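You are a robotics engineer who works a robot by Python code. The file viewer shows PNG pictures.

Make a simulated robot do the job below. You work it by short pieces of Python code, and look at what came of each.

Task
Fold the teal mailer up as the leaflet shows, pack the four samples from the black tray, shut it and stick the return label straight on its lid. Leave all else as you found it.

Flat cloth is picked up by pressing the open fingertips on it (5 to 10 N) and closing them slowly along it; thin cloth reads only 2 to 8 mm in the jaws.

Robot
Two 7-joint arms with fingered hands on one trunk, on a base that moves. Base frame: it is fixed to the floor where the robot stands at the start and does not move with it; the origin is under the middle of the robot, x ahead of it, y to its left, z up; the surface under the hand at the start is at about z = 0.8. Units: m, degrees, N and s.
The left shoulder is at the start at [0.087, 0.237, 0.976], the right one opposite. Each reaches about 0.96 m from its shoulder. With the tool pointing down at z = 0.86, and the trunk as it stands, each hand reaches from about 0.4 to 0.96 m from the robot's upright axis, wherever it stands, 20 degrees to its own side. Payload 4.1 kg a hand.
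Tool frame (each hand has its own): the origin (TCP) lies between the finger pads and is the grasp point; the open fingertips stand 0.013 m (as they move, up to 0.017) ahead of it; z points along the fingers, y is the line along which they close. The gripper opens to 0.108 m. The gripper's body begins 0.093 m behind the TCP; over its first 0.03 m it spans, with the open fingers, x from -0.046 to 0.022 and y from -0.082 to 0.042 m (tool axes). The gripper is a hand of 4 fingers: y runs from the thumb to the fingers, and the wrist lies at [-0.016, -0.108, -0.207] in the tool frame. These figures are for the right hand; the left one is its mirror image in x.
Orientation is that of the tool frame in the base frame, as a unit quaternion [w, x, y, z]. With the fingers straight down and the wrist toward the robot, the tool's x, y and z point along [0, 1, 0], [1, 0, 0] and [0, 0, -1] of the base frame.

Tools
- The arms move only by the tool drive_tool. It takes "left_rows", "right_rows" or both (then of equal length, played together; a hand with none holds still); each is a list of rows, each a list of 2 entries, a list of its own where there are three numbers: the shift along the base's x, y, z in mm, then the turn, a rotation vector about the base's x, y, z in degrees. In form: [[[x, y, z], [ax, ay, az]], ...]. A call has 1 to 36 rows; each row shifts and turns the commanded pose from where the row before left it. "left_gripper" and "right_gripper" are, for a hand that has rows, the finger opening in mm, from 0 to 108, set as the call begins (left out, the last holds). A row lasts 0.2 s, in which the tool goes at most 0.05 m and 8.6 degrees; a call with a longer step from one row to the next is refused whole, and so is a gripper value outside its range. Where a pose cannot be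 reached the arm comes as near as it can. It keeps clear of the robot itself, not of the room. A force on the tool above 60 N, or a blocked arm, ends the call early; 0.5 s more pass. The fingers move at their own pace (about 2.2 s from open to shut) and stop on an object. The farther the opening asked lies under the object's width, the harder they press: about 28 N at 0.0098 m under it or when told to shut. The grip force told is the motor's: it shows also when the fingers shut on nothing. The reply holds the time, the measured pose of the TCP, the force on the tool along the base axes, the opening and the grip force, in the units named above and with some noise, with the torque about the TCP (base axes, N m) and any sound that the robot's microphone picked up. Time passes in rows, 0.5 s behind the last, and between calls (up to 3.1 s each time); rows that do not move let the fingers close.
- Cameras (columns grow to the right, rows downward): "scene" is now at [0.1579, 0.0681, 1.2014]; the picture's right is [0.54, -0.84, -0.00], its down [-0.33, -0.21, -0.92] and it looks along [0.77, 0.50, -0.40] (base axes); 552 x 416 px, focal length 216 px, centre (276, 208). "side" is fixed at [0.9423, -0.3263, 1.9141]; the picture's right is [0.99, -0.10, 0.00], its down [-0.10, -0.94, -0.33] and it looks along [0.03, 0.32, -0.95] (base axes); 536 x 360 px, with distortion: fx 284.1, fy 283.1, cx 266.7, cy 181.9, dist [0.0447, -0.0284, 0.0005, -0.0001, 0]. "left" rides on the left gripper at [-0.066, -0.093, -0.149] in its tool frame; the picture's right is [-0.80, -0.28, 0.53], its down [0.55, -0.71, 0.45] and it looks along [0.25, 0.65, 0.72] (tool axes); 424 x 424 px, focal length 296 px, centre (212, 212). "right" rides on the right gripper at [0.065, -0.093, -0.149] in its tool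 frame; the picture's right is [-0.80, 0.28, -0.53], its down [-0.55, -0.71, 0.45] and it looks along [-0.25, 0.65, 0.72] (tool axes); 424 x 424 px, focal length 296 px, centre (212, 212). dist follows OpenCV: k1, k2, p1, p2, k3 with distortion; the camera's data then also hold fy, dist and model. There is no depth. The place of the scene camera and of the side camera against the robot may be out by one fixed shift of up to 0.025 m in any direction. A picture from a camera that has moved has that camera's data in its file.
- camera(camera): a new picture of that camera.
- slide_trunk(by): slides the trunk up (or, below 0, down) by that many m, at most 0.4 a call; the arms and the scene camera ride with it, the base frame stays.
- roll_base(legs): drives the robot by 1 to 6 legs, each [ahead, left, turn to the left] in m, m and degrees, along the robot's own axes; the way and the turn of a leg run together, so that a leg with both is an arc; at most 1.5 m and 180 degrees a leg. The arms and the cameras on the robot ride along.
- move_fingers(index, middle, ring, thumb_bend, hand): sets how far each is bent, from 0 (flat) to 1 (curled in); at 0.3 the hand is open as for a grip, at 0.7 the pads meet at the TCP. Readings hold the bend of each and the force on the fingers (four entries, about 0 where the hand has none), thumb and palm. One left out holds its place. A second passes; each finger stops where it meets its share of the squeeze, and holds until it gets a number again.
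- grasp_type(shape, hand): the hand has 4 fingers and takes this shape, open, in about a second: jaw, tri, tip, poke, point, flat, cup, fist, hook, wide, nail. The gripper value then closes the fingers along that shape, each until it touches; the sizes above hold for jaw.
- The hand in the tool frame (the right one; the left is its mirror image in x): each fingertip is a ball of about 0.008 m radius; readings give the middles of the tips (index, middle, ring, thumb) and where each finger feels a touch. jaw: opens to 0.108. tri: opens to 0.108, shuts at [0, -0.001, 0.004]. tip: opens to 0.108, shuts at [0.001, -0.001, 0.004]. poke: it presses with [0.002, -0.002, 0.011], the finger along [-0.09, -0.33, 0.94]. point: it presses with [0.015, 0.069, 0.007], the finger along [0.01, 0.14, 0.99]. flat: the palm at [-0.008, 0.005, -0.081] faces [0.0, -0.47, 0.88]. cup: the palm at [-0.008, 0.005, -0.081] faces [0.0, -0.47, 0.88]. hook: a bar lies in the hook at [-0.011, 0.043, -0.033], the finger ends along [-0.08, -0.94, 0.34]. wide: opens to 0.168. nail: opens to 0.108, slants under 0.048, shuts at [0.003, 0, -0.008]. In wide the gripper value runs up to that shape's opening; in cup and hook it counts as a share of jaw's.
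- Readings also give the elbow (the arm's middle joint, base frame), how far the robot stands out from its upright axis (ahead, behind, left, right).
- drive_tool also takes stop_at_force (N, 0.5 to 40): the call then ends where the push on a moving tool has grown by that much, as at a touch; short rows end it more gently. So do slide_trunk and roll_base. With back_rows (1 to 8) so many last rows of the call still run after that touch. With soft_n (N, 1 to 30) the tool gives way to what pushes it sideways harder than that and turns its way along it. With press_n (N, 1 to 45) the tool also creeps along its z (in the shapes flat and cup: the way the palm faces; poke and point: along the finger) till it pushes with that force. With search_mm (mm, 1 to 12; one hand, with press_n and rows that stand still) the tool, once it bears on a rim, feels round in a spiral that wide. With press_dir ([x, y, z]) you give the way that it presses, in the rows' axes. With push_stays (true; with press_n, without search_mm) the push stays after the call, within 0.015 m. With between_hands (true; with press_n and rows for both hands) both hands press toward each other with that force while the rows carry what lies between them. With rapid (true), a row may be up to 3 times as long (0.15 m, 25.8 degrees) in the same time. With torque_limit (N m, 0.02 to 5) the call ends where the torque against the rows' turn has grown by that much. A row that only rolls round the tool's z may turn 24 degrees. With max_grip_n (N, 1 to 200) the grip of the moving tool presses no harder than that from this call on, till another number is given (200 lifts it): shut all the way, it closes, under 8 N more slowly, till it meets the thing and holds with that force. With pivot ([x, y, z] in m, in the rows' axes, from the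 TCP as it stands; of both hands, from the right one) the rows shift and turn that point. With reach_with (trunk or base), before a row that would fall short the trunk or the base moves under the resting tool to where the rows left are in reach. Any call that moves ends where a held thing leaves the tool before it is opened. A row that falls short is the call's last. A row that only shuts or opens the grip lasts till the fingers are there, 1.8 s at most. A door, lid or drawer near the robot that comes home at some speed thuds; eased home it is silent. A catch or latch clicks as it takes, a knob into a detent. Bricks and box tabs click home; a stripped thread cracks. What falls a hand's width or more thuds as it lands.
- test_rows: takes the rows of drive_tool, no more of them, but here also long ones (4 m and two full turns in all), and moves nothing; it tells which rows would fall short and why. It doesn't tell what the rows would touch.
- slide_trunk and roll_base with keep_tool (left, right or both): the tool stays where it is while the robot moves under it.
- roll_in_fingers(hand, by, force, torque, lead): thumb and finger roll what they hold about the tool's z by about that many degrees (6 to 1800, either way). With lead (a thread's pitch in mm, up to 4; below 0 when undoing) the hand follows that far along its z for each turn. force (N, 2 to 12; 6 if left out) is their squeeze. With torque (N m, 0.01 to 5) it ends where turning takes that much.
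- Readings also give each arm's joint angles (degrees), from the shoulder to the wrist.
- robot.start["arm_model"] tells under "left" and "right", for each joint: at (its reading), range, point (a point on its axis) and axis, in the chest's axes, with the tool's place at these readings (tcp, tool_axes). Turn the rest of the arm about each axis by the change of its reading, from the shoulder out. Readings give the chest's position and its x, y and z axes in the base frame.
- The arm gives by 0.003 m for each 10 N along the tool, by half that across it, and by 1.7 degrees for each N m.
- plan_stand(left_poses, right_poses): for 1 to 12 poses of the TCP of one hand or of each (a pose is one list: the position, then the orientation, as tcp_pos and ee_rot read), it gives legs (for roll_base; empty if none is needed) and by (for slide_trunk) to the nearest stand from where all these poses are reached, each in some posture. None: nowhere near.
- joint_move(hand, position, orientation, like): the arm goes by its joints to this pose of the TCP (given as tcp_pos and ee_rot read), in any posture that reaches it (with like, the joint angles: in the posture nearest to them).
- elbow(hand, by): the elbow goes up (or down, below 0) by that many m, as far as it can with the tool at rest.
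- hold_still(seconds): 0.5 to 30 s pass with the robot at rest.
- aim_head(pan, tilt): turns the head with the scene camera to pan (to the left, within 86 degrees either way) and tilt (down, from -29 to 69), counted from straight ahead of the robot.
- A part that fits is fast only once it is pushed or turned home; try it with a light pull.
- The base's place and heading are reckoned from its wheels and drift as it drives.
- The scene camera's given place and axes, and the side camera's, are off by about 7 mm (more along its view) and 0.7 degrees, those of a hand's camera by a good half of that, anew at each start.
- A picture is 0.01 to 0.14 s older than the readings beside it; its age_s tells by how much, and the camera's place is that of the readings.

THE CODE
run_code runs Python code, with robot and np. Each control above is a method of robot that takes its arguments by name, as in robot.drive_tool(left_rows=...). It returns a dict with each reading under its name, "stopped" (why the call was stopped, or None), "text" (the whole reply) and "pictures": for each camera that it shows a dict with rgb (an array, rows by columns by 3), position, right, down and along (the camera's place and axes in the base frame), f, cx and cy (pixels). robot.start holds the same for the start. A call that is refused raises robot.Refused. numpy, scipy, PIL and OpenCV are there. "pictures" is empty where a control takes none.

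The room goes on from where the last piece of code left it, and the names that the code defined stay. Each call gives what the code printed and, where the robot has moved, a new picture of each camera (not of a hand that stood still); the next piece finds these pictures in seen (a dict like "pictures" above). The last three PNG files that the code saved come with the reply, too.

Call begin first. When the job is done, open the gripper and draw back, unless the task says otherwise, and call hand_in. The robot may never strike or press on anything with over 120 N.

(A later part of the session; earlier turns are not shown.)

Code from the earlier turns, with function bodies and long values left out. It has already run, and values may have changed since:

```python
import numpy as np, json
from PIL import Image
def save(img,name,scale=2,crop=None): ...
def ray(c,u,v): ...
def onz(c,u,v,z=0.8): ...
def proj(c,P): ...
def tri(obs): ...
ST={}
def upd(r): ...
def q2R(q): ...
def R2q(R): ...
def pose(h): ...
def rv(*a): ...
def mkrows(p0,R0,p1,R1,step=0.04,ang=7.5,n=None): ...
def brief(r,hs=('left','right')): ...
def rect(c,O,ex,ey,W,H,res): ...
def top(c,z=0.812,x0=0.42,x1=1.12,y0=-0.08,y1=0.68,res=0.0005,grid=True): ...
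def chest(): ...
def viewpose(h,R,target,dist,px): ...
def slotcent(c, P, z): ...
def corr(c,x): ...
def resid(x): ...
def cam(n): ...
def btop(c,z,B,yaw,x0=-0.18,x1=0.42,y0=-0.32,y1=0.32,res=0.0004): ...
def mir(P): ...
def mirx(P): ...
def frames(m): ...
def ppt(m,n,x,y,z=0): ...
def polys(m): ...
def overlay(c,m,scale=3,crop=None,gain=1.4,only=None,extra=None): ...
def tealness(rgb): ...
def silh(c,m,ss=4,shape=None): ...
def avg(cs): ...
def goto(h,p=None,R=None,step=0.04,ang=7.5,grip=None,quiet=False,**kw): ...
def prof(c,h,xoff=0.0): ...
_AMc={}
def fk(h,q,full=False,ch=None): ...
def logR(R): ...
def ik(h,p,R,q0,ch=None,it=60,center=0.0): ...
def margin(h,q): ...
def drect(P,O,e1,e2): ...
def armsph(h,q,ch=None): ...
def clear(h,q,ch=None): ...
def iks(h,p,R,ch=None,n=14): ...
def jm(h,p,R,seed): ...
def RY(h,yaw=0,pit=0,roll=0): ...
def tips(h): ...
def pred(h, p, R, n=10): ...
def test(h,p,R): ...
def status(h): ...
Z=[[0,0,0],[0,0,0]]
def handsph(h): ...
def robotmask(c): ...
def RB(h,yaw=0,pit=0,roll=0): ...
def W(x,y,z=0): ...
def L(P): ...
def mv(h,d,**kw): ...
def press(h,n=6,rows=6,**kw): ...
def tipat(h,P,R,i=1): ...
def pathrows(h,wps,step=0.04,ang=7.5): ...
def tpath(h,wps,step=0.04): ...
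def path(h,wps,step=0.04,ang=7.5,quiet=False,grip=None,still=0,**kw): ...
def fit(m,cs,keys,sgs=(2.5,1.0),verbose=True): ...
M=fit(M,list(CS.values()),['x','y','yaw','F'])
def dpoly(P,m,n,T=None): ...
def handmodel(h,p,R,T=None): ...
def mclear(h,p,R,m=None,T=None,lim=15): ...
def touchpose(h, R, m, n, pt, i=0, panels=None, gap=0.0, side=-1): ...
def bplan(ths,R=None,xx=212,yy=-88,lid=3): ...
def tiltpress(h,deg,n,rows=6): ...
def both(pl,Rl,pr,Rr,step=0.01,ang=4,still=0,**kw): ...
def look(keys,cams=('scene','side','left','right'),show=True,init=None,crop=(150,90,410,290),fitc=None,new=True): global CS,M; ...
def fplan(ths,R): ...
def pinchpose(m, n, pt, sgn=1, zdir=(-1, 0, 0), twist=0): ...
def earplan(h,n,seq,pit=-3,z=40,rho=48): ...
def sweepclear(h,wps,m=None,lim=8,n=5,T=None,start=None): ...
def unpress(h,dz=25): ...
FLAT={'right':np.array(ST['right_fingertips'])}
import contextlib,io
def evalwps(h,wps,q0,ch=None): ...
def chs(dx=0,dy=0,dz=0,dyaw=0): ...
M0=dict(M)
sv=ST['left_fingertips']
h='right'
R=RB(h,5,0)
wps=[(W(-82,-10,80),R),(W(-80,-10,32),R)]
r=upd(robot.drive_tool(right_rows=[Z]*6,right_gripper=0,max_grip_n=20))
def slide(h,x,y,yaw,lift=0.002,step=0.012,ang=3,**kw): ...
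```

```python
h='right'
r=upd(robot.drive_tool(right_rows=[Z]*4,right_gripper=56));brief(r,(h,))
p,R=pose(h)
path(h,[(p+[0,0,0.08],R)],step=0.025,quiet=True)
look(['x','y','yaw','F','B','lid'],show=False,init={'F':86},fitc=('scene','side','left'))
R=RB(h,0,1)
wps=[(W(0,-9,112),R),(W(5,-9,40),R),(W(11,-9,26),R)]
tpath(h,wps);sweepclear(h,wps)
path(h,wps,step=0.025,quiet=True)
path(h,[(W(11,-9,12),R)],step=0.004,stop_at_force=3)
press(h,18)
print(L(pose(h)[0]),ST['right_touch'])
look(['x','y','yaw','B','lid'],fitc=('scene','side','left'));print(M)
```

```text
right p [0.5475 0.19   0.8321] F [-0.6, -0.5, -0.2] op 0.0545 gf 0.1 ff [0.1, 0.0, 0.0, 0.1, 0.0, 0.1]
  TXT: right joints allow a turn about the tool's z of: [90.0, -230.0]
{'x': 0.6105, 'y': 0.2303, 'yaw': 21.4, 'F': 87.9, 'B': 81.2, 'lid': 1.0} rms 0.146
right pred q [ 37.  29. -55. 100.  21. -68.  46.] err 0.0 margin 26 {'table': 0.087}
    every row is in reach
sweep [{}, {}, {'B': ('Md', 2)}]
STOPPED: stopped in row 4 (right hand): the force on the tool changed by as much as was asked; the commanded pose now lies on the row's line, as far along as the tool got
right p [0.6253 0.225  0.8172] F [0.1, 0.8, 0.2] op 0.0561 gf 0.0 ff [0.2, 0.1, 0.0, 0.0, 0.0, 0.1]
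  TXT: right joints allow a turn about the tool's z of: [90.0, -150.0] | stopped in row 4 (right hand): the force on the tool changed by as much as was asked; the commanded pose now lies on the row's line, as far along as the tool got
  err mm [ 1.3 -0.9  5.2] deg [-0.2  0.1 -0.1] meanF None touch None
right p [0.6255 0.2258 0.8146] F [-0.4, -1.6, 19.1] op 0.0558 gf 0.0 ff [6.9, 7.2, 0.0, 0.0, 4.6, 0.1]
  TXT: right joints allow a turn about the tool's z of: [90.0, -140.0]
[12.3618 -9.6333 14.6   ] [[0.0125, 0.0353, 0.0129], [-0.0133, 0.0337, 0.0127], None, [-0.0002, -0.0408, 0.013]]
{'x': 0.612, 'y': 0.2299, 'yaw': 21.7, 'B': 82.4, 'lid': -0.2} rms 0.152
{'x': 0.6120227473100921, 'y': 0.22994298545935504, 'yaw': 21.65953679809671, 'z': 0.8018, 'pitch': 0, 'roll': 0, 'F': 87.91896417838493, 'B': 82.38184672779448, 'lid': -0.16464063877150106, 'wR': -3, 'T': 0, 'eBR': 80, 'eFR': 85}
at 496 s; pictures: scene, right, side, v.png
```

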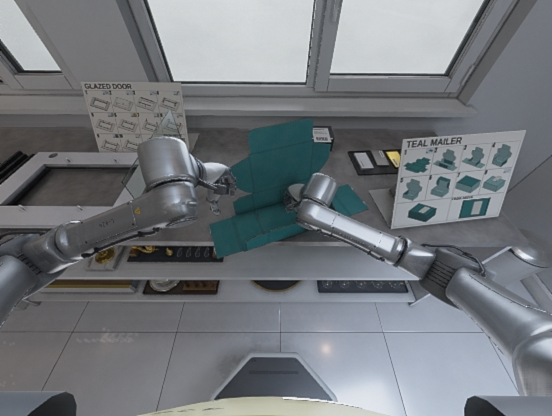

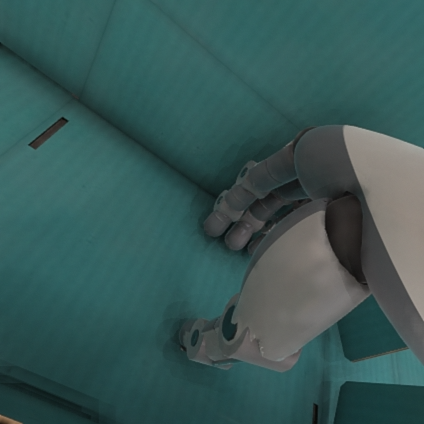

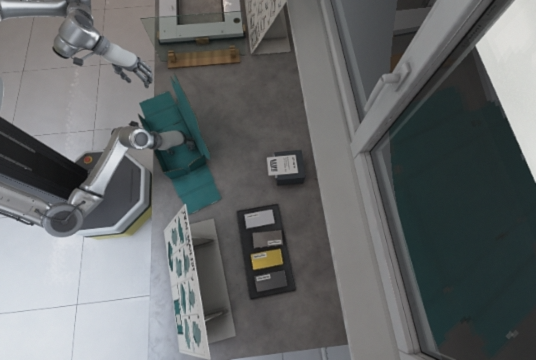

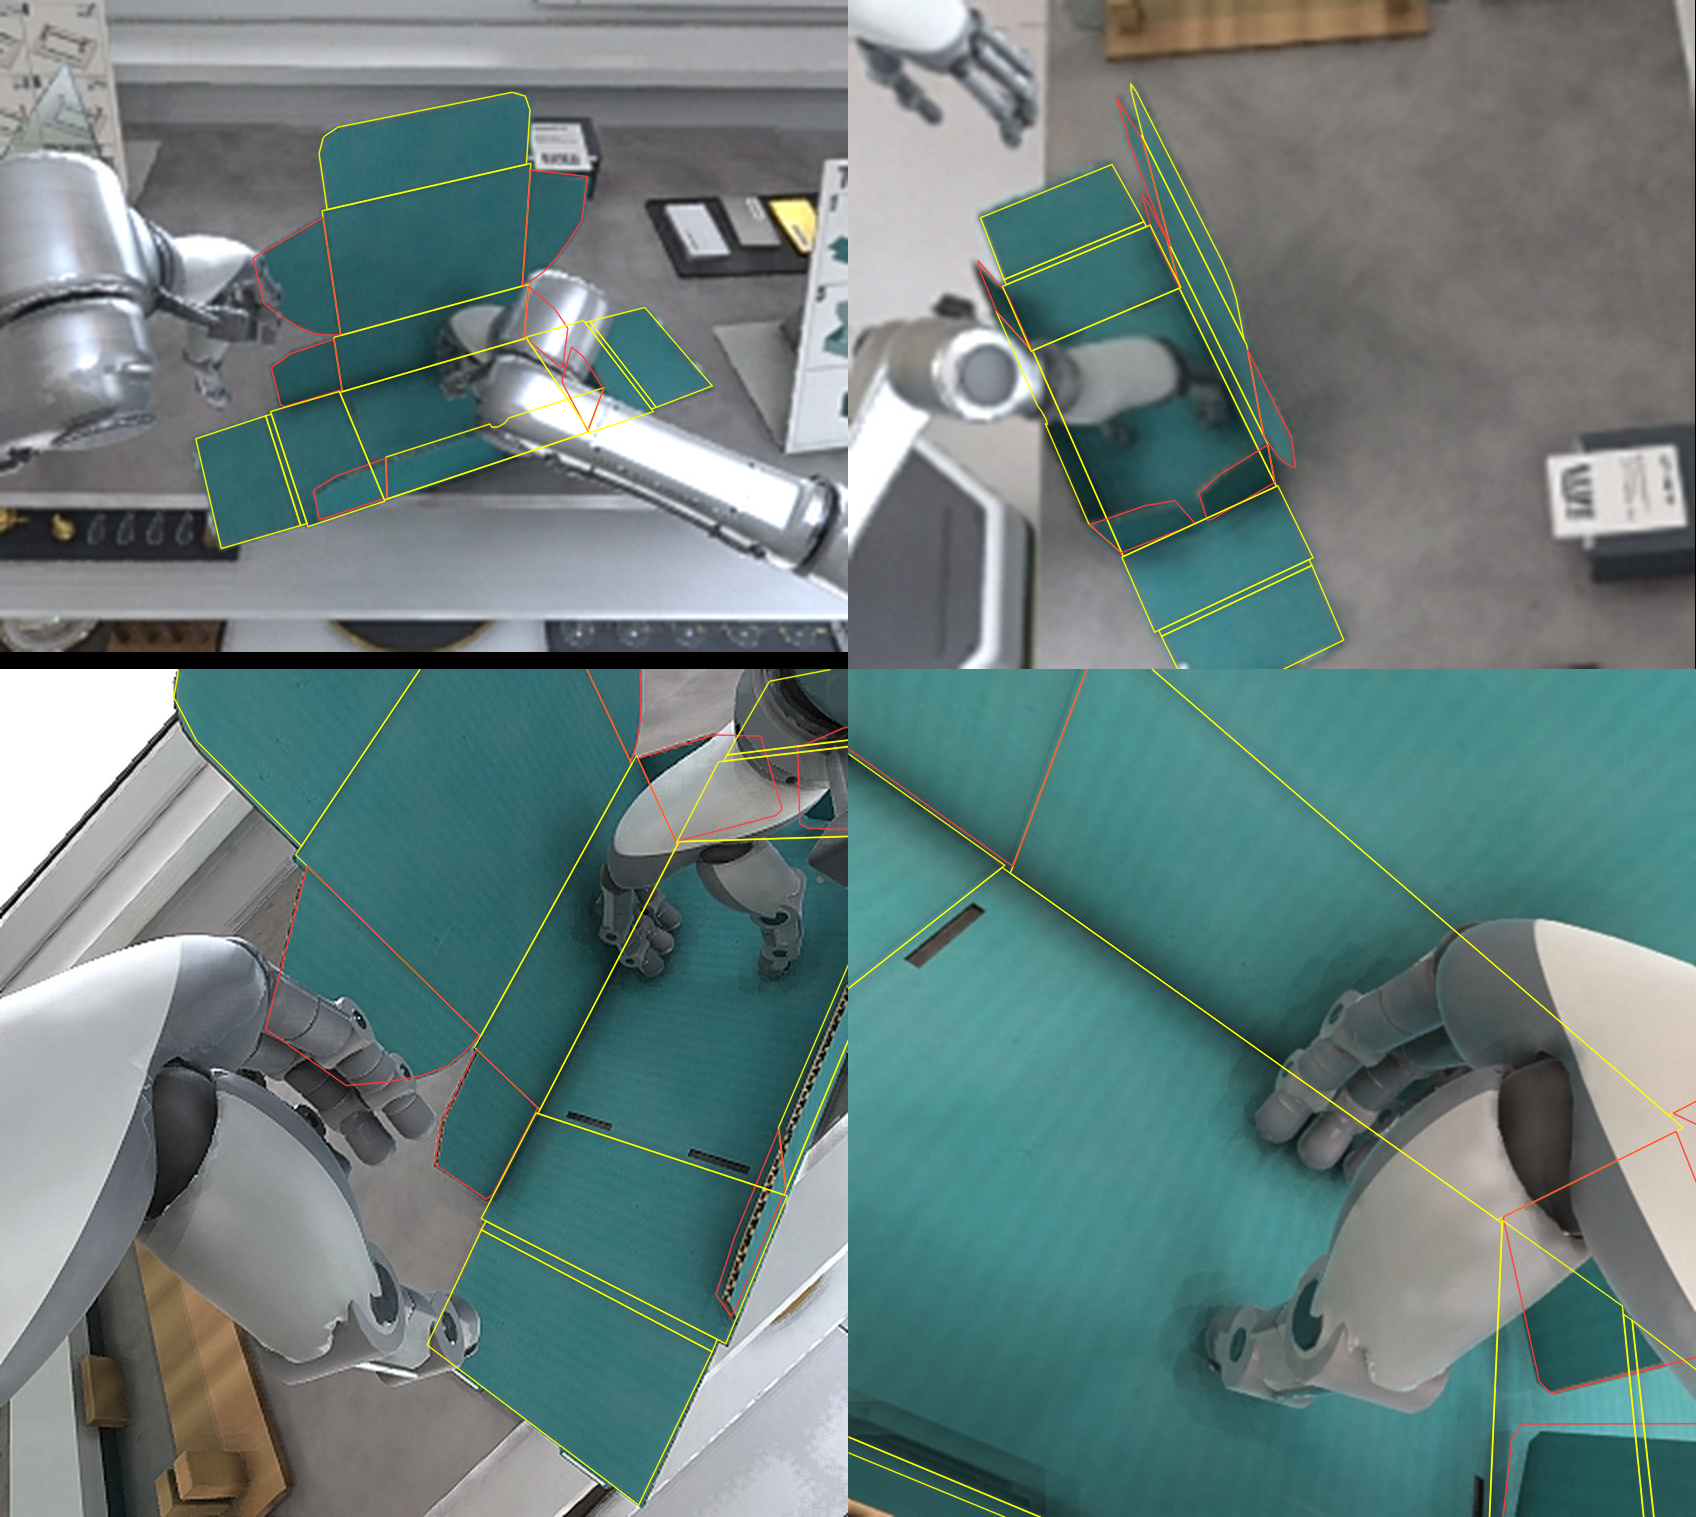

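```python
h='left'
wps=[(W(-40,290,170),RB(h,50,10))]
tpath(h,wps);sweepclear(h,wps)
path(h,wps,step=0.03,quiet=True)
r=upd(robot.grasp_type(shape='flat',hand=h));status(h)
M['B']=84
s0=earplan(h,'eBL',[(-10,52,0)],pit=14,z=34)[0]
eb=earplan(h,'eBL',[(15,54,0),(35,58,0),(55,63,0),(75,70,1),(95,78,1),(110,82,1),(121,82,1)],pit=10,z=34)
ey=rv(0,0,M['yaw'])@[0,1,0];ex=rv(0,0,M['yaw'])@[1,0,0];ez=np.array([0,0,1.])
pre=[(s0[0]+ey*0.075+ez*0.06,s0[1]),(s0[0]+ey*0.06+ez*0.0+ex*0.003,s0[1]),(s0[0]+ey*0.01+ex*0.003,s0[1])]
print([L(w[0]).round() for w in pre])
sweepclear(h,pre,lim=15);tpath(h,pre+eb)
```

```text
left pred q [ 32.  56. -42. 140.  48. -87.  45.] err 0.0 margin 4 {}
    every row is in reach
sweep [{}]
left q [31.5, 55.8, -41.2, 140.8, 47.5, -87.4, 45.7] elb [0.2476, 0.8173, 1.0883] {'glass': 0.174, 'rack': 0.269, 'leaflet': 0.575, 'leaflet2': 0.549, 'window': 0.638, 'table': 0.23}
-10 [132. 157.  30.] {'eBL': ('Tt', 0)}
15 [ 86. 169.  35.] {'eBL': ('Id', 0)}
35 [ 65. 165.  37.] {'eBL': ('Id', 0)}
55 [ 47. 154.  39.] {'eBL': ('Id', 0)}
75 [ 37. 140.  40.] {'eBL': ('It', 0)}
95 [ 32. 123.  41.] {'eBL': ('Mt', 0)}
110 [ 32. 110.  41.] {'eBL': ('Mt', 0)}
121 [ 34. 101.  40.] {'eBL': ('Mt', 0)}
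[array([ 79., 319.,  94.]), array([ 82., 304.,  34.]), array([ 82., 254.,  34.])]
sweep [{}, {}, {}]
left pred q [ 37.  46. -55. 113.  55. -66.   4.] err 0.0003 margin 10 {'glass': 0.036, 'rack': 0.117, 'table': 0.089}
    every row is in reach
at 499 s; pictures: scene, left, side
```

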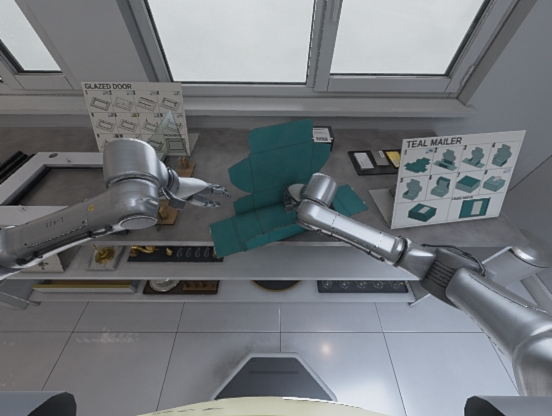

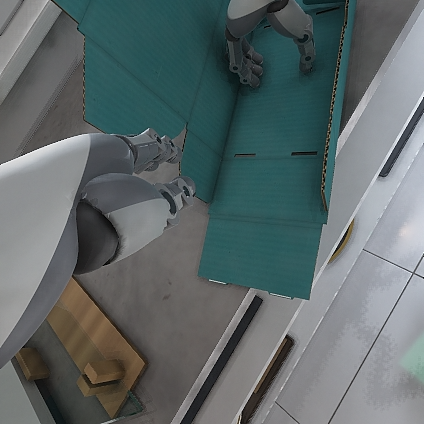

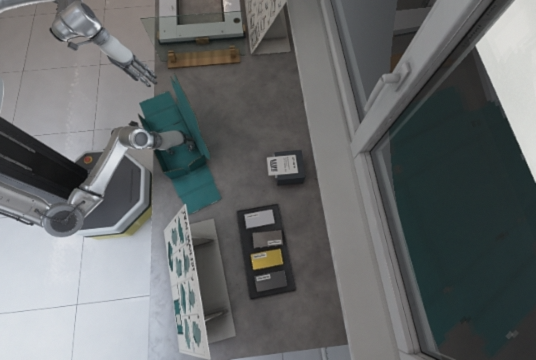

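```python
h='left'
pre=[(s0[0]+ey*0.055+ez*0.06-ex*0.02,s0[1]),(s0[0]+ey*0.04-ex*0.01,s0[1]),(s0[0]+ey*0.015-ex*0.015,s0[1])]
sweepclear(h,pre,lim=15);tpath(h,pre+eb)
path(h,pre,step=0.025,quiet=True);status(h)
r=path(h,eb[:3],step=0.006,ang=2,stop_at_force=6)
M['eBL']=55
look(None)
```

```text
sweep [{}, {}, {'eBL': ('Tt', 8)}]
left pred q [ 38.  46. -55. 113.  55. -66.   4.] err 0.0003 margin 9 {'glass': 0.055, 'rack': 0.135, 'table': 0.089}
    every row is in reach
left q [33.9, 45.1, -49.0, 108.9, 44.2, -73.2, 27.5] elb [0.2772, 0.7583, 1.0493] {'glass': 0.07, 'rack': 0.159, 'leaflet': 0.555, 'leaflet2': 0.403, 'window': 0.524, 'table': 0.093}
left p [0.5303 0.4673 0.8345] F [0.9, 1.2, 0.5] op 0.1037 gf 0.1 ff [1.8, 0.1, 0.1, 0.0, 0.0, 0.1]
  TXT: left joints allow a turn about the tool's z of: [210.0, -100.0]
  err mm [-0.8  1.5 -1.4] deg [-0.2  0.1  0.3] meanF None touch [[-0.0167, 0.1129, -0.0254], None, None, None]
at 505 s; pictures: scene, left, side, v.png
```

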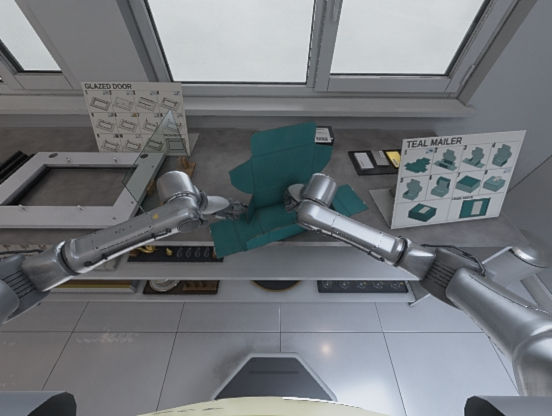

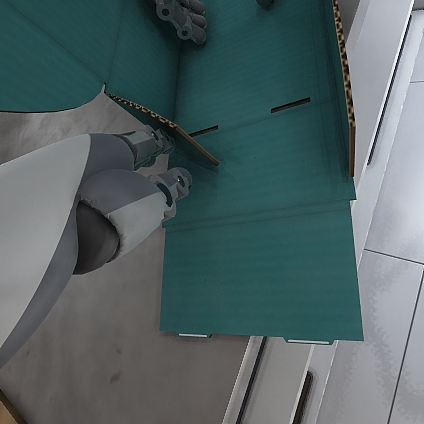

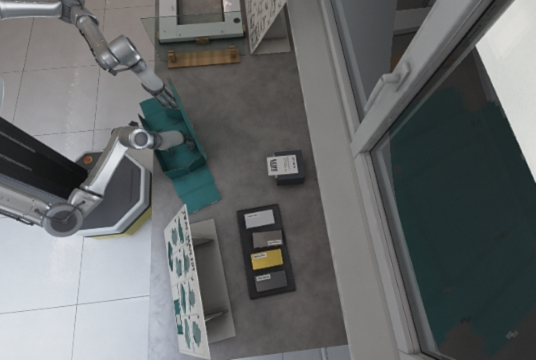

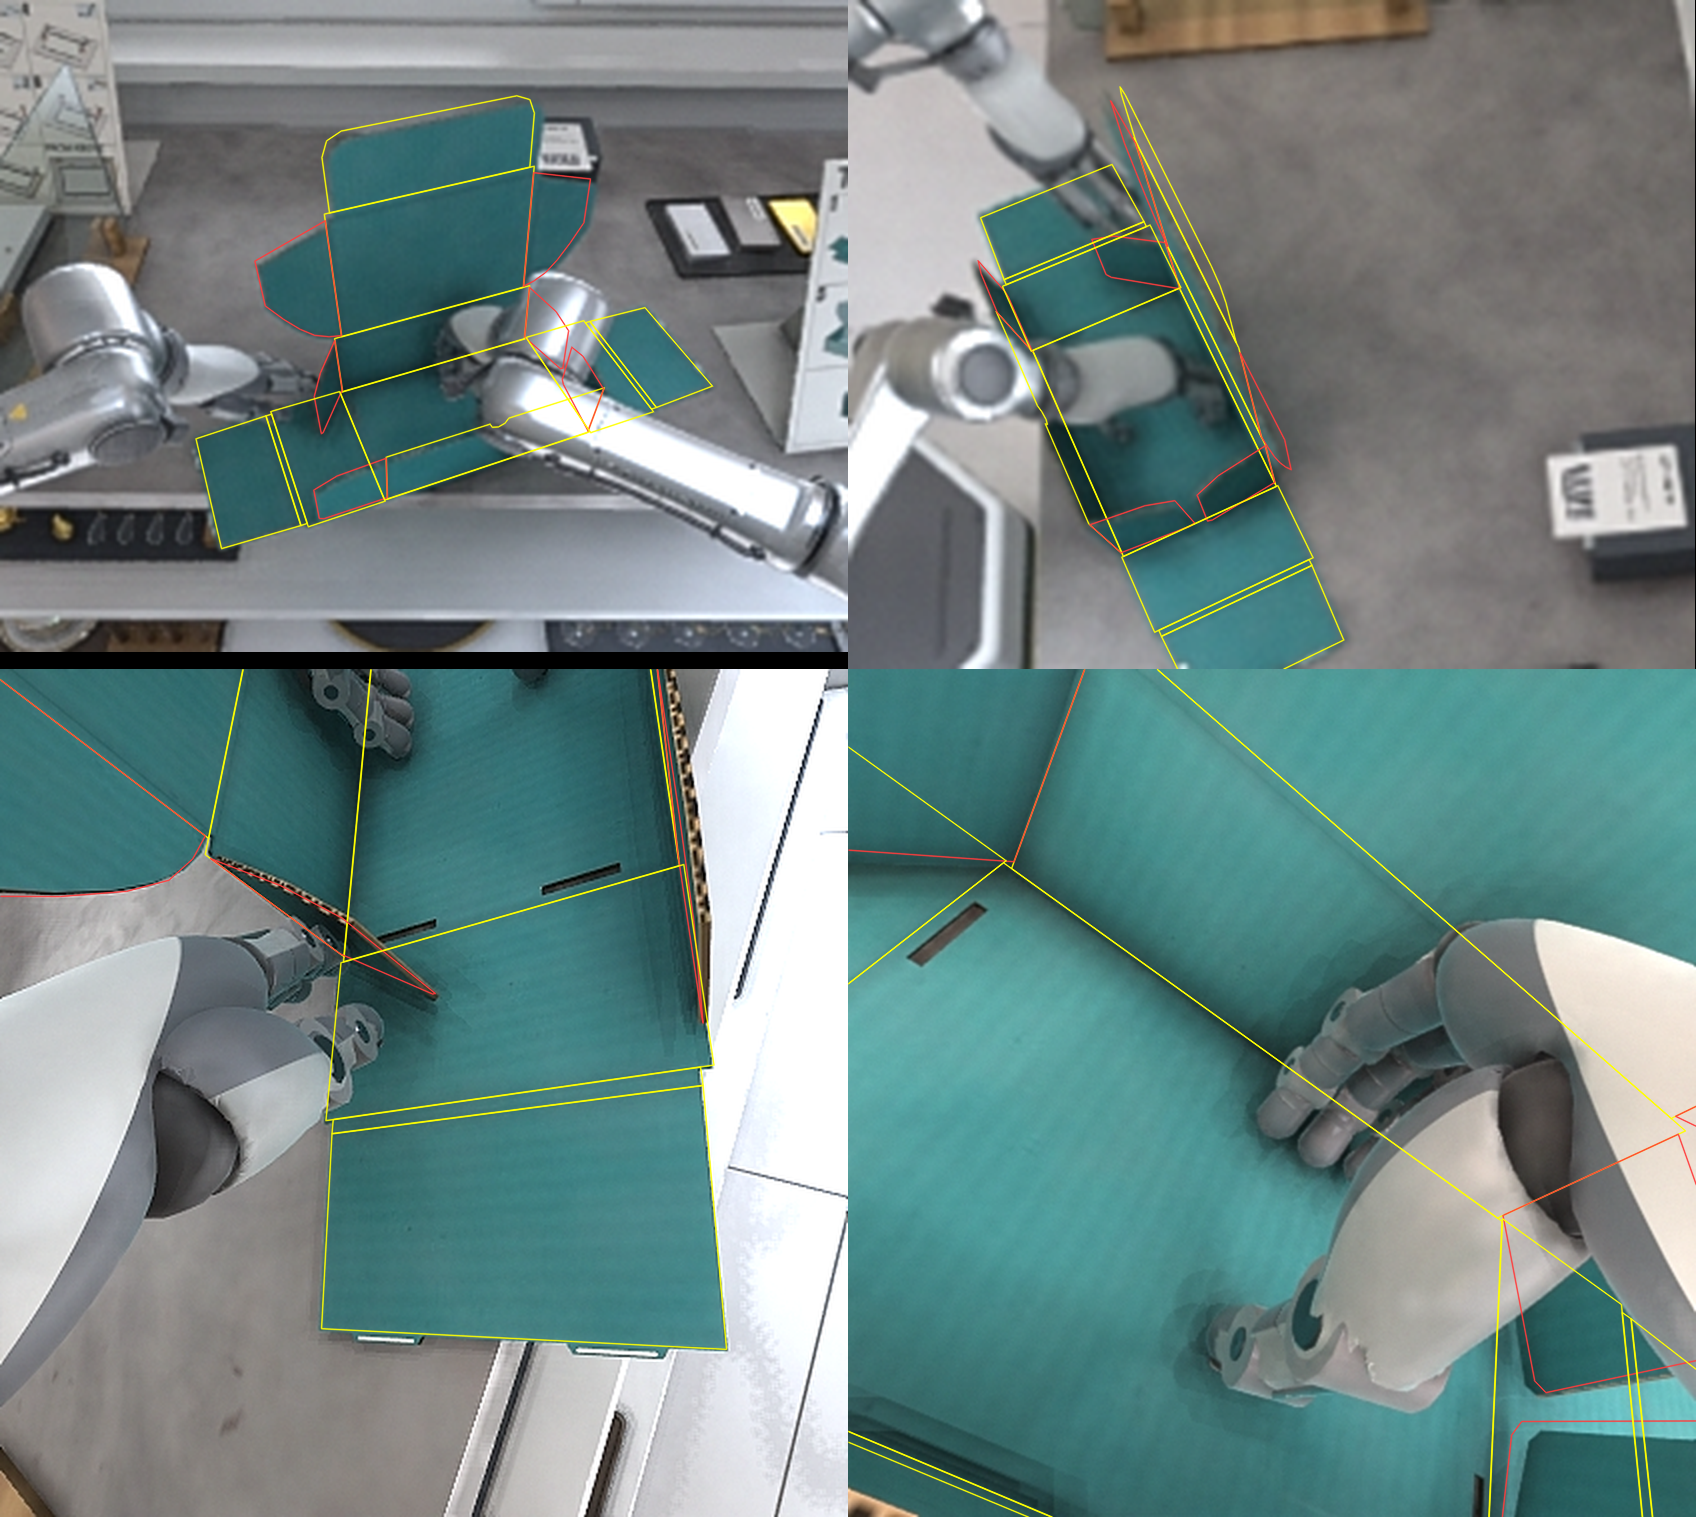

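```python
h='left'
M['B']=85.5
with contextlib.redirect_stdout(io.StringIO()):
    eb=earplan(h,'eBL',[(75,70,1),(95,78,1),(110,82,1),(122,82,1)],pit=10,z=34)
r=path(h,eb,step=0.006,ang=2,stop_at_force=6,still=2)
M['eBL']=122
c1=cam('left');Image.fromarray(overlay(c1,M,2)).save('a.png')
p,R=pose(h)
path(h,[(p+ey*0.06-ex*0.01,R),(p+ey*0.09+ez*0.03-ex*0.02,RB(h,70,10))],step=0.015,quiet=True)
M['eBL']=83
look(None)
```

```text
left p [0.5356 0.4324 0.838 ] F [-1.8, 1.3, 0.1] op 0.0 gf 0.0 ff [0.1, 0.1, 1.9, 0.0, 0.0, 0.0]
  TXT: left joints allow a turn about the tool's z of: [190.0, -110.0]
  err mm [-1.3  0.1 -0.7] deg [ 0.3 -0.2 -0.1] meanF [-1.25, 1.77, 0.27] touch [None, None, [0.0396, 0.1131, -0.0238], None]
at 511 s; pictures: scene, left, side, a.png, v.png
```

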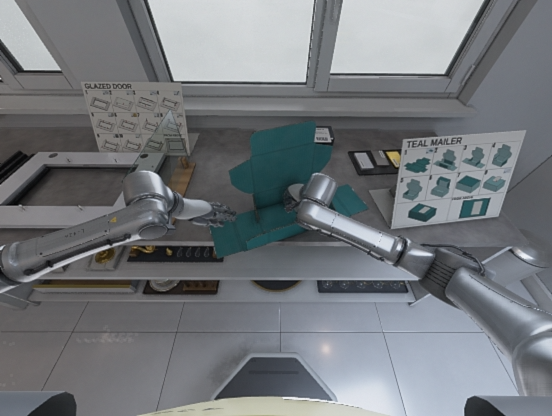

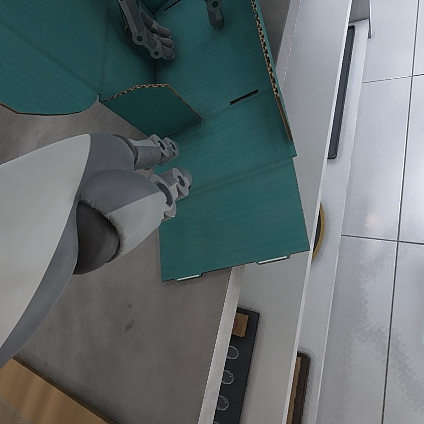

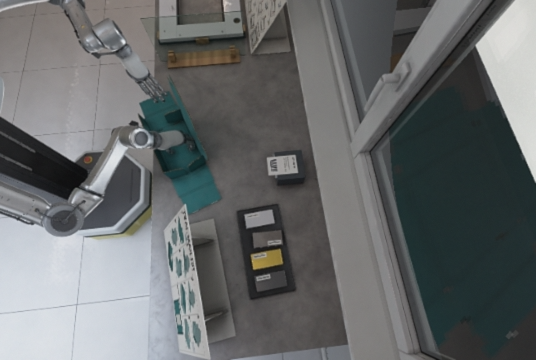

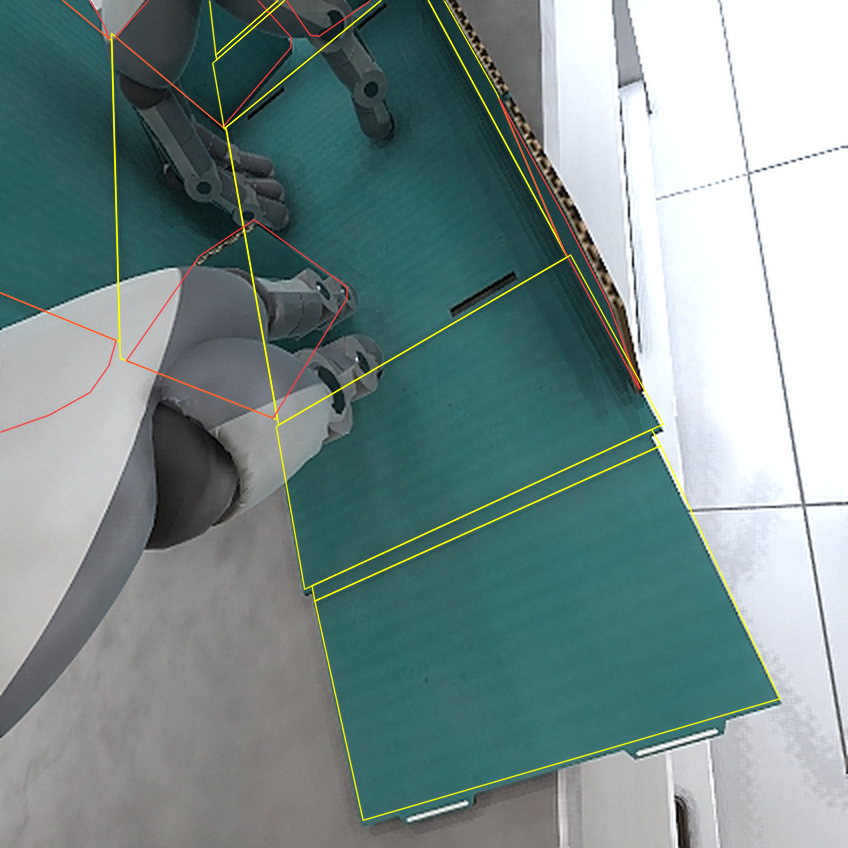

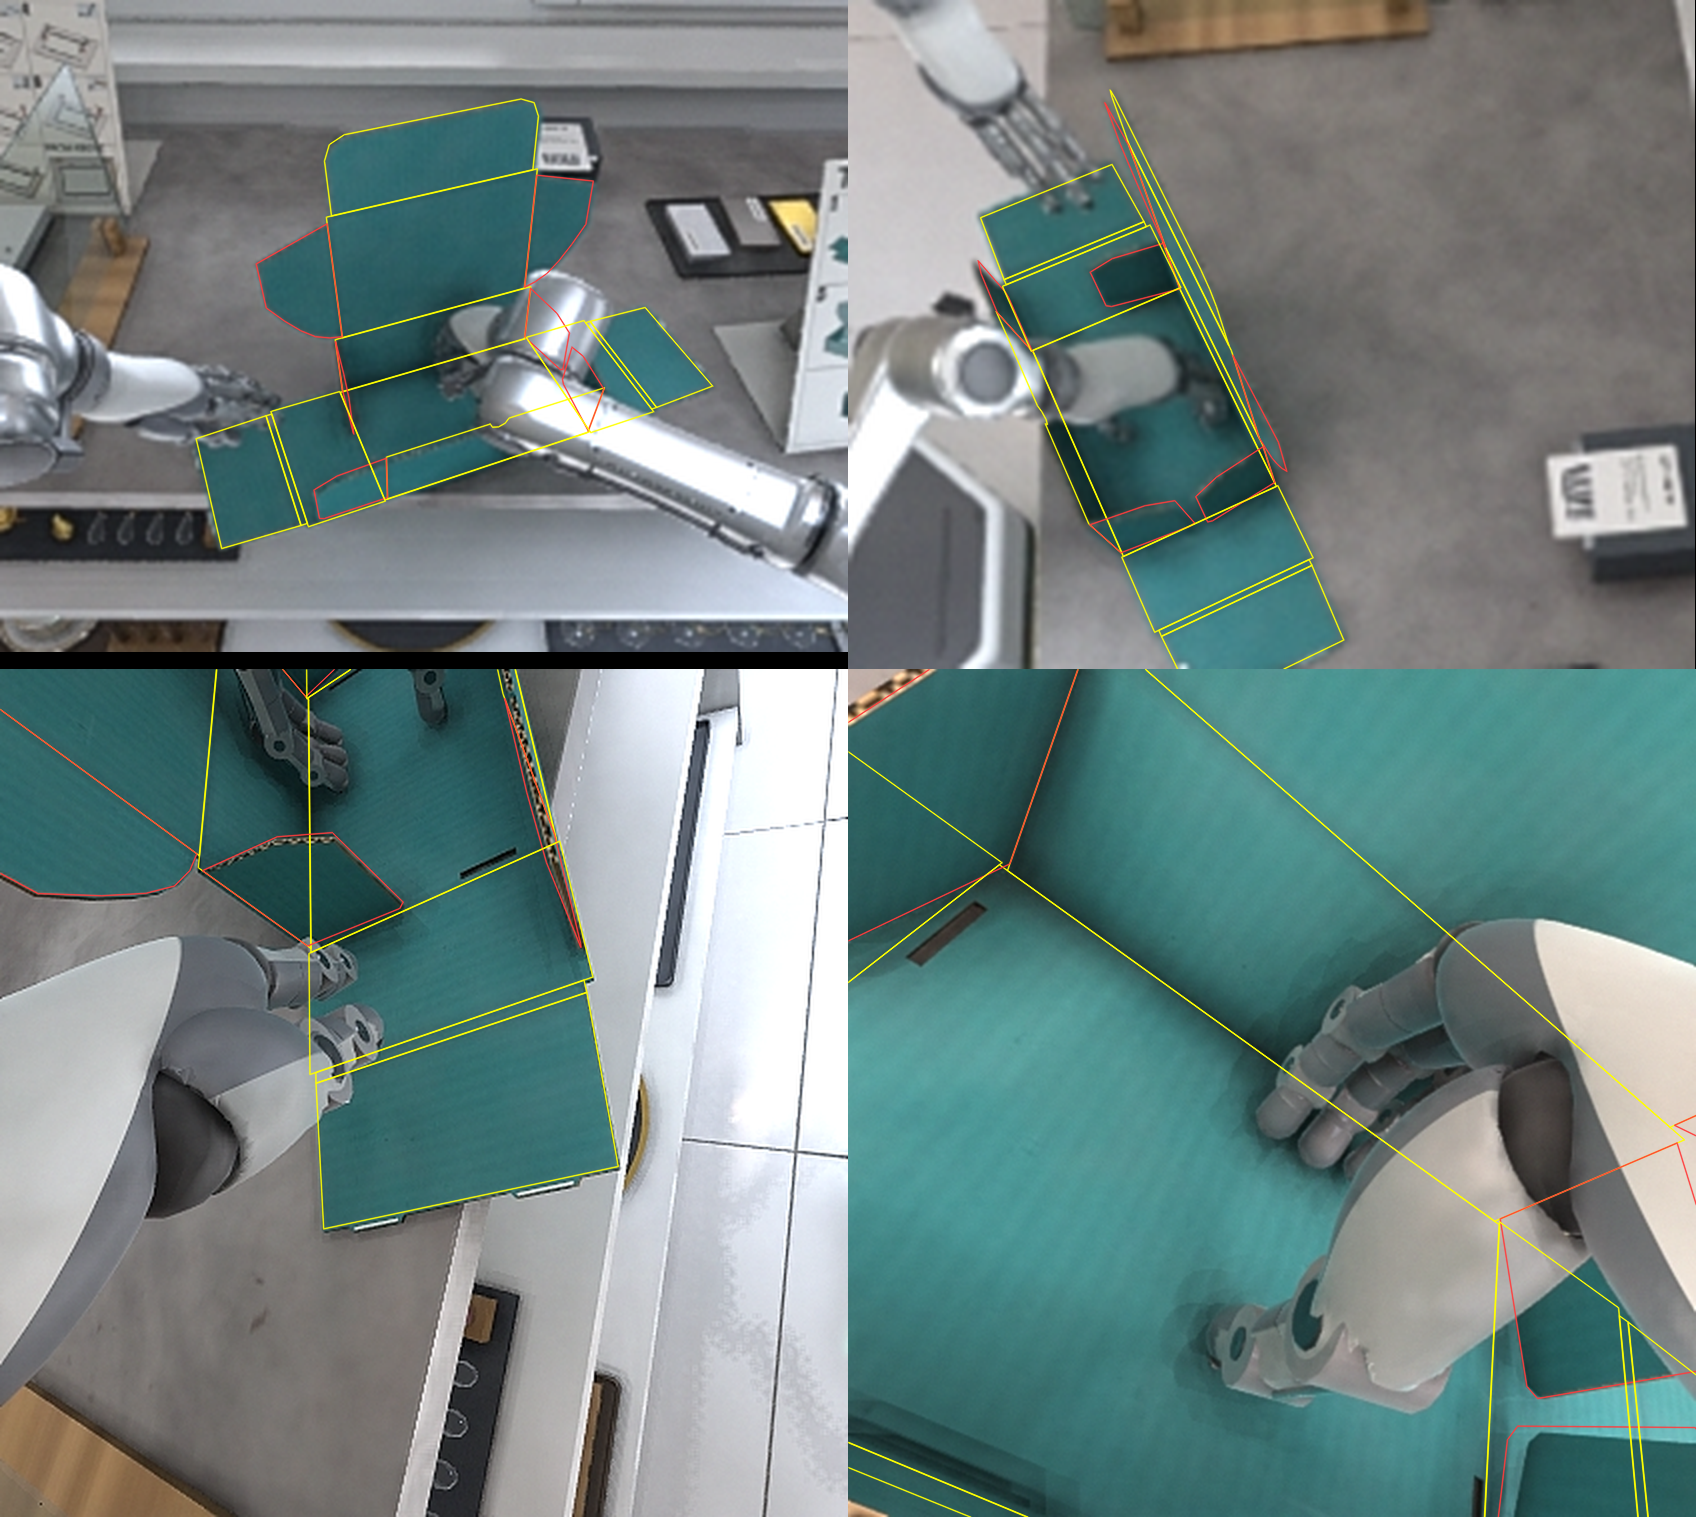

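```python
h='left'
M['F']=87
ef=earplan(h,'eFL',[(-12,40,1),(10,42,1),(30,48,1),(50,56,1),(70,66,1),(90,77,1),(108,85,1),(123,90,1)],pit=18,z=17,rho=50)
p,R=pose(h)
pre=[(ef[0][0]+ey*0.06+ez*0.09+ex*0.03,RB(h,55,18)),(ef[0][0]+ez*0.03+ey*0.03,ef[0][1]),ef[0]]
print([w[0].round(3) for w in pre]);sweepclear(h,pre,lim=15);tpath(h,pre+ef)
for d in[(0,0,0,0),(-0.05,0,0,0),(-0.1,0,0,0),(-0.1,-0.05,0,0),(-0.05,-0.15,0,15),(-0.05,-0.2,0,22)]:
    ch=chs(*d);print(d)
    print('  F',evalwps('left',pre+ef,ST['left_joint angles'],ch))
    print('  R',evalwps('right',[pose('right')],ST['right_joint angles'],ch))
```

```text
-12 [-112.  161.   17.] {'eFL': ('Rt', 0)}
10 [-85. 170.  18.] {'eFL': ('Rt', 0), 'sL': ('Mt', 9)}
30 [-61. 166.  20.] {'eFL': ('Rt', 0), 'sL': ('Mt', 8)}
50 [-45. 157.  20.] {'eFL': ('Mt', 0), 'sL': ('Mt', 9)}
70 [-34. 144.  21.] {'eFL': ('Mt', 0), 'sL': ('Mt', 10)}
90 [-27. 127.  21.] {'base': ('Mt', 11), 'eFL': ('Mt', 0), 'eBL': ('Rt', 9), 'sL': ('Mt', 10)}
108 [-27. 111.  21.] {'base': ('Mt', 10), 'eFL': ('Mt', 0), 'eBL': ('Rd', 2)}
123 [-29. 100.  21.] {'base': ('Mt', 10), 'eFL': ('It', 0), 'eBL': ('Rd', 7)}
[array([0.342, 0.431, 0.923]), array([0.325, 0.392, 0.863]), array([0.336, 0.365, 0.833])]
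sweep [{}, {}, {'eFL': ('Rt', 14)}]
left pred q [ 30.  34. -45. 116.  49. -87.  -5.] err 0.0524 margin 1 {'glass': 0.133, 'table': 0.089}
    left hand would fall short: row 1, 2 (row 1: joint 4, 6 at its end (1 is at the shoulder); short by 0.044 m and 4.0 degrees; another posture of the arm reaches the last pose; with reach_with the robot looks for a place from which the rows are in reach)
(0, 0, 0, 0)
  F (array([ 35.,  39., -53., 117.,  52., -81.,  -0.]), np.float64(0.0639), 1, {'glass': 0.125, 'table': 0.089})
  R (array([ 37.,  29., -57.,  98.,  20., -65.,  48.]), np.float64(0.0), 46, {'table': 0.076})
(-0.05, 0, 0, 0)
  F (array([ 53.,  46., -72., 108.,  63., -63.,   4.]), np.float64(0.0164), 1, {'glass': 0.122, 'table': 0.089})
  R (array([ 41.,  27., -56.,  88.,  24., -61.,  44.]), np.float64(0.0), 50, {'table': 0.076})
(-0.1, 0, 0, 0)
  F (array([ 57.,  43., -73.,  98.,  69., -61.,  -3.]), np.float64(0.0002), 7, {'glass': 0.139, 'table': 0.089})
  R (array([ 47.,  24., -56.,  77.,  29., -56.,  39.]), np.float64(0.0), 47, {'table': 0.076})
(-0.1, -0.05, 0, 0)
  F (array([ 53.,  47., -68.,  99.,  71., -62.,  -8.]), np.float64(0.0002), 6, {'table': 0.089})
  R (array([ 49.,  18., -58.,  72.,  27., -56.,  42.]), np.float64(0.0), 41, {'table': 0.076})
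(-0.05, -0.15, 0, 15)
  F (array([ 57.,  40., -70.,  95.,  75., -64., -22.]), np.float64(0.0), 9, {'table': 0.089})
  R (array([ 38.,  26., -53.,  89.,  16., -69.,  56.]), np.float64(0.0), 46, {'table': 0.076})
(-0.05, -0.2, 0, 22)
  F (array([ 61.,  34., -70.,  85.,  80., -66., -32.]), np.float64(0.0), 16, {'table': 0.089})
  R (array([ 37.,  28., -51.,  90.,  14., -71.,  60.]), np.float64(0.0), 44, {'table': 0.076})
at 511 s; pictures: scene, side
```

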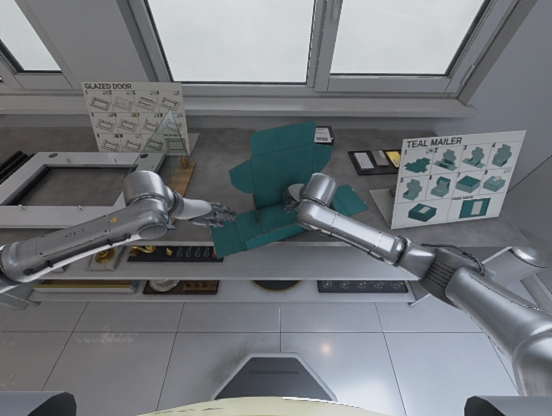

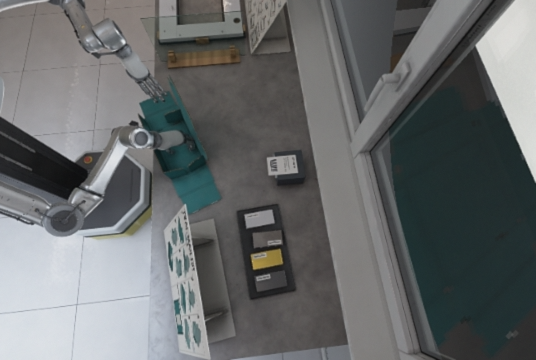

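```python
h='right'
unpress(h,14)
R=RB(h,0,1)
path(h,[(W(8,-48,30),R)],step=0.015,quiet=True)
r=upd(robot.roll_base(legs=[[-0.10,-0.03,0]],keep_tool='both'));brief(r);print(ST['robot x, y, heading'],ST['chest position'])
look(['x','y','yaw','B','lid'],show=False,fitc=('scene','left','right'));print(M)
R=RB(h,0,1)
path(h,[(W(11,-48,24),R)],step=0.01,quiet=True)
path(h,[(W(11,-48,12),R)],step=0.004,stop_at_force=3,quiet=True)
press(h,18)
print(L(pose(h)[0]),ST['right_touch']);status('left');status('right')
look(None)
```

```text
left p [0.4864 0.5083 0.8663] F [0.3, -0.3, -0.4] op 0.0 gf 0.0 ff [0.0, 0.1, 0.0, 0.0, 0.1, 0.0]
right p [0.6382 0.1887 0.8279] F [0.5, 0.0, -0.7] op 0.0562 gf 0.0 ff [0.1, 0.0, 0.0, 0.0, 0.0, 0.0]
[-0.1159, 0.2585, 0.2] [-0.108, 0.2603, 1.2636]
{'x': 0.6116, 'y': 0.2287, 'yaw': 21.0, 'B': 84.9, 'lid': 1.6} rms 0.113
{'x': 0.611562629286493, 'y': 0.2286535019863208, 'yaw': 21.019079621799523, 'z': 0.8018, 'pitch': 0, 'roll': 0, 'F': 87, 'B': 84.86329929536123, 'lid': 1.56204723031255, 'wR': -3, 'T': 0, 'eBR': 80, 'eFR': 85, 'eBL': 83}
STOPPED: stopped in row 4 (right hand): the force on the tool changed by as much as was asked; the commanded pose now lies on the row's line, as far along as the tool got
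right p [0.6388 0.1865 0.8165] F [-0.1, -0.3, 1.1] op 0.0562 gf 0.0 ff [0.1, 0.0, 0.0, 0.1, 0.0, 0.0]
  TXT: right joints allow a turn about the tool's z of: [90.0, -60.0] | stopped in row 4 (right hand): the force on the tool changed by as much as was asked; the commanded pose now lies on the row's line, as far along as the tool got
  err mm [-0.2 -1.3  4.5] deg [0.1 0.1 0.1] meanF None touch None
right p [0.6399 0.1884 0.8148] F [-2.5, -1.3, 18.8] op 0.0558 gf 0.1 ff [11.7, 3.3, 0.0, 0.0, 3.5, 0.0]
  TXT: right joints allow a turn about the tool's z of: [90.0, -60.0]
[ 12.0138 -47.7391  14.8   ] [[0.012, 0.0365, 0.0121], [-0.0121, 0.0334, 0.0134], None, [0.0, -0.0418, 0.012]]
left q [36.1, 54.9, -47.5, 109.6, 61.2, -63.6, 3.9] elb [0.1699, 0.776, 1.099] {'glass': 0.106, 'rack': 0.184, 'leaflet': 0.575, 'leaflet2': 0.496, 'window': 0.625, 'table': 0.128}
right q [46.9, 23.2, -54.0, 74.3, 30.1, -55.3, 36.2] elb [0.2652, -0.0652, 1.0401] {'glass': 0.452, 'rack': 0.435, 'leaflet': 0.209, 'leaflet2': 0.583, 'window': 0.48, 'table': 0.08}
at 521 s; pictures: scene, right, side, v.png
```

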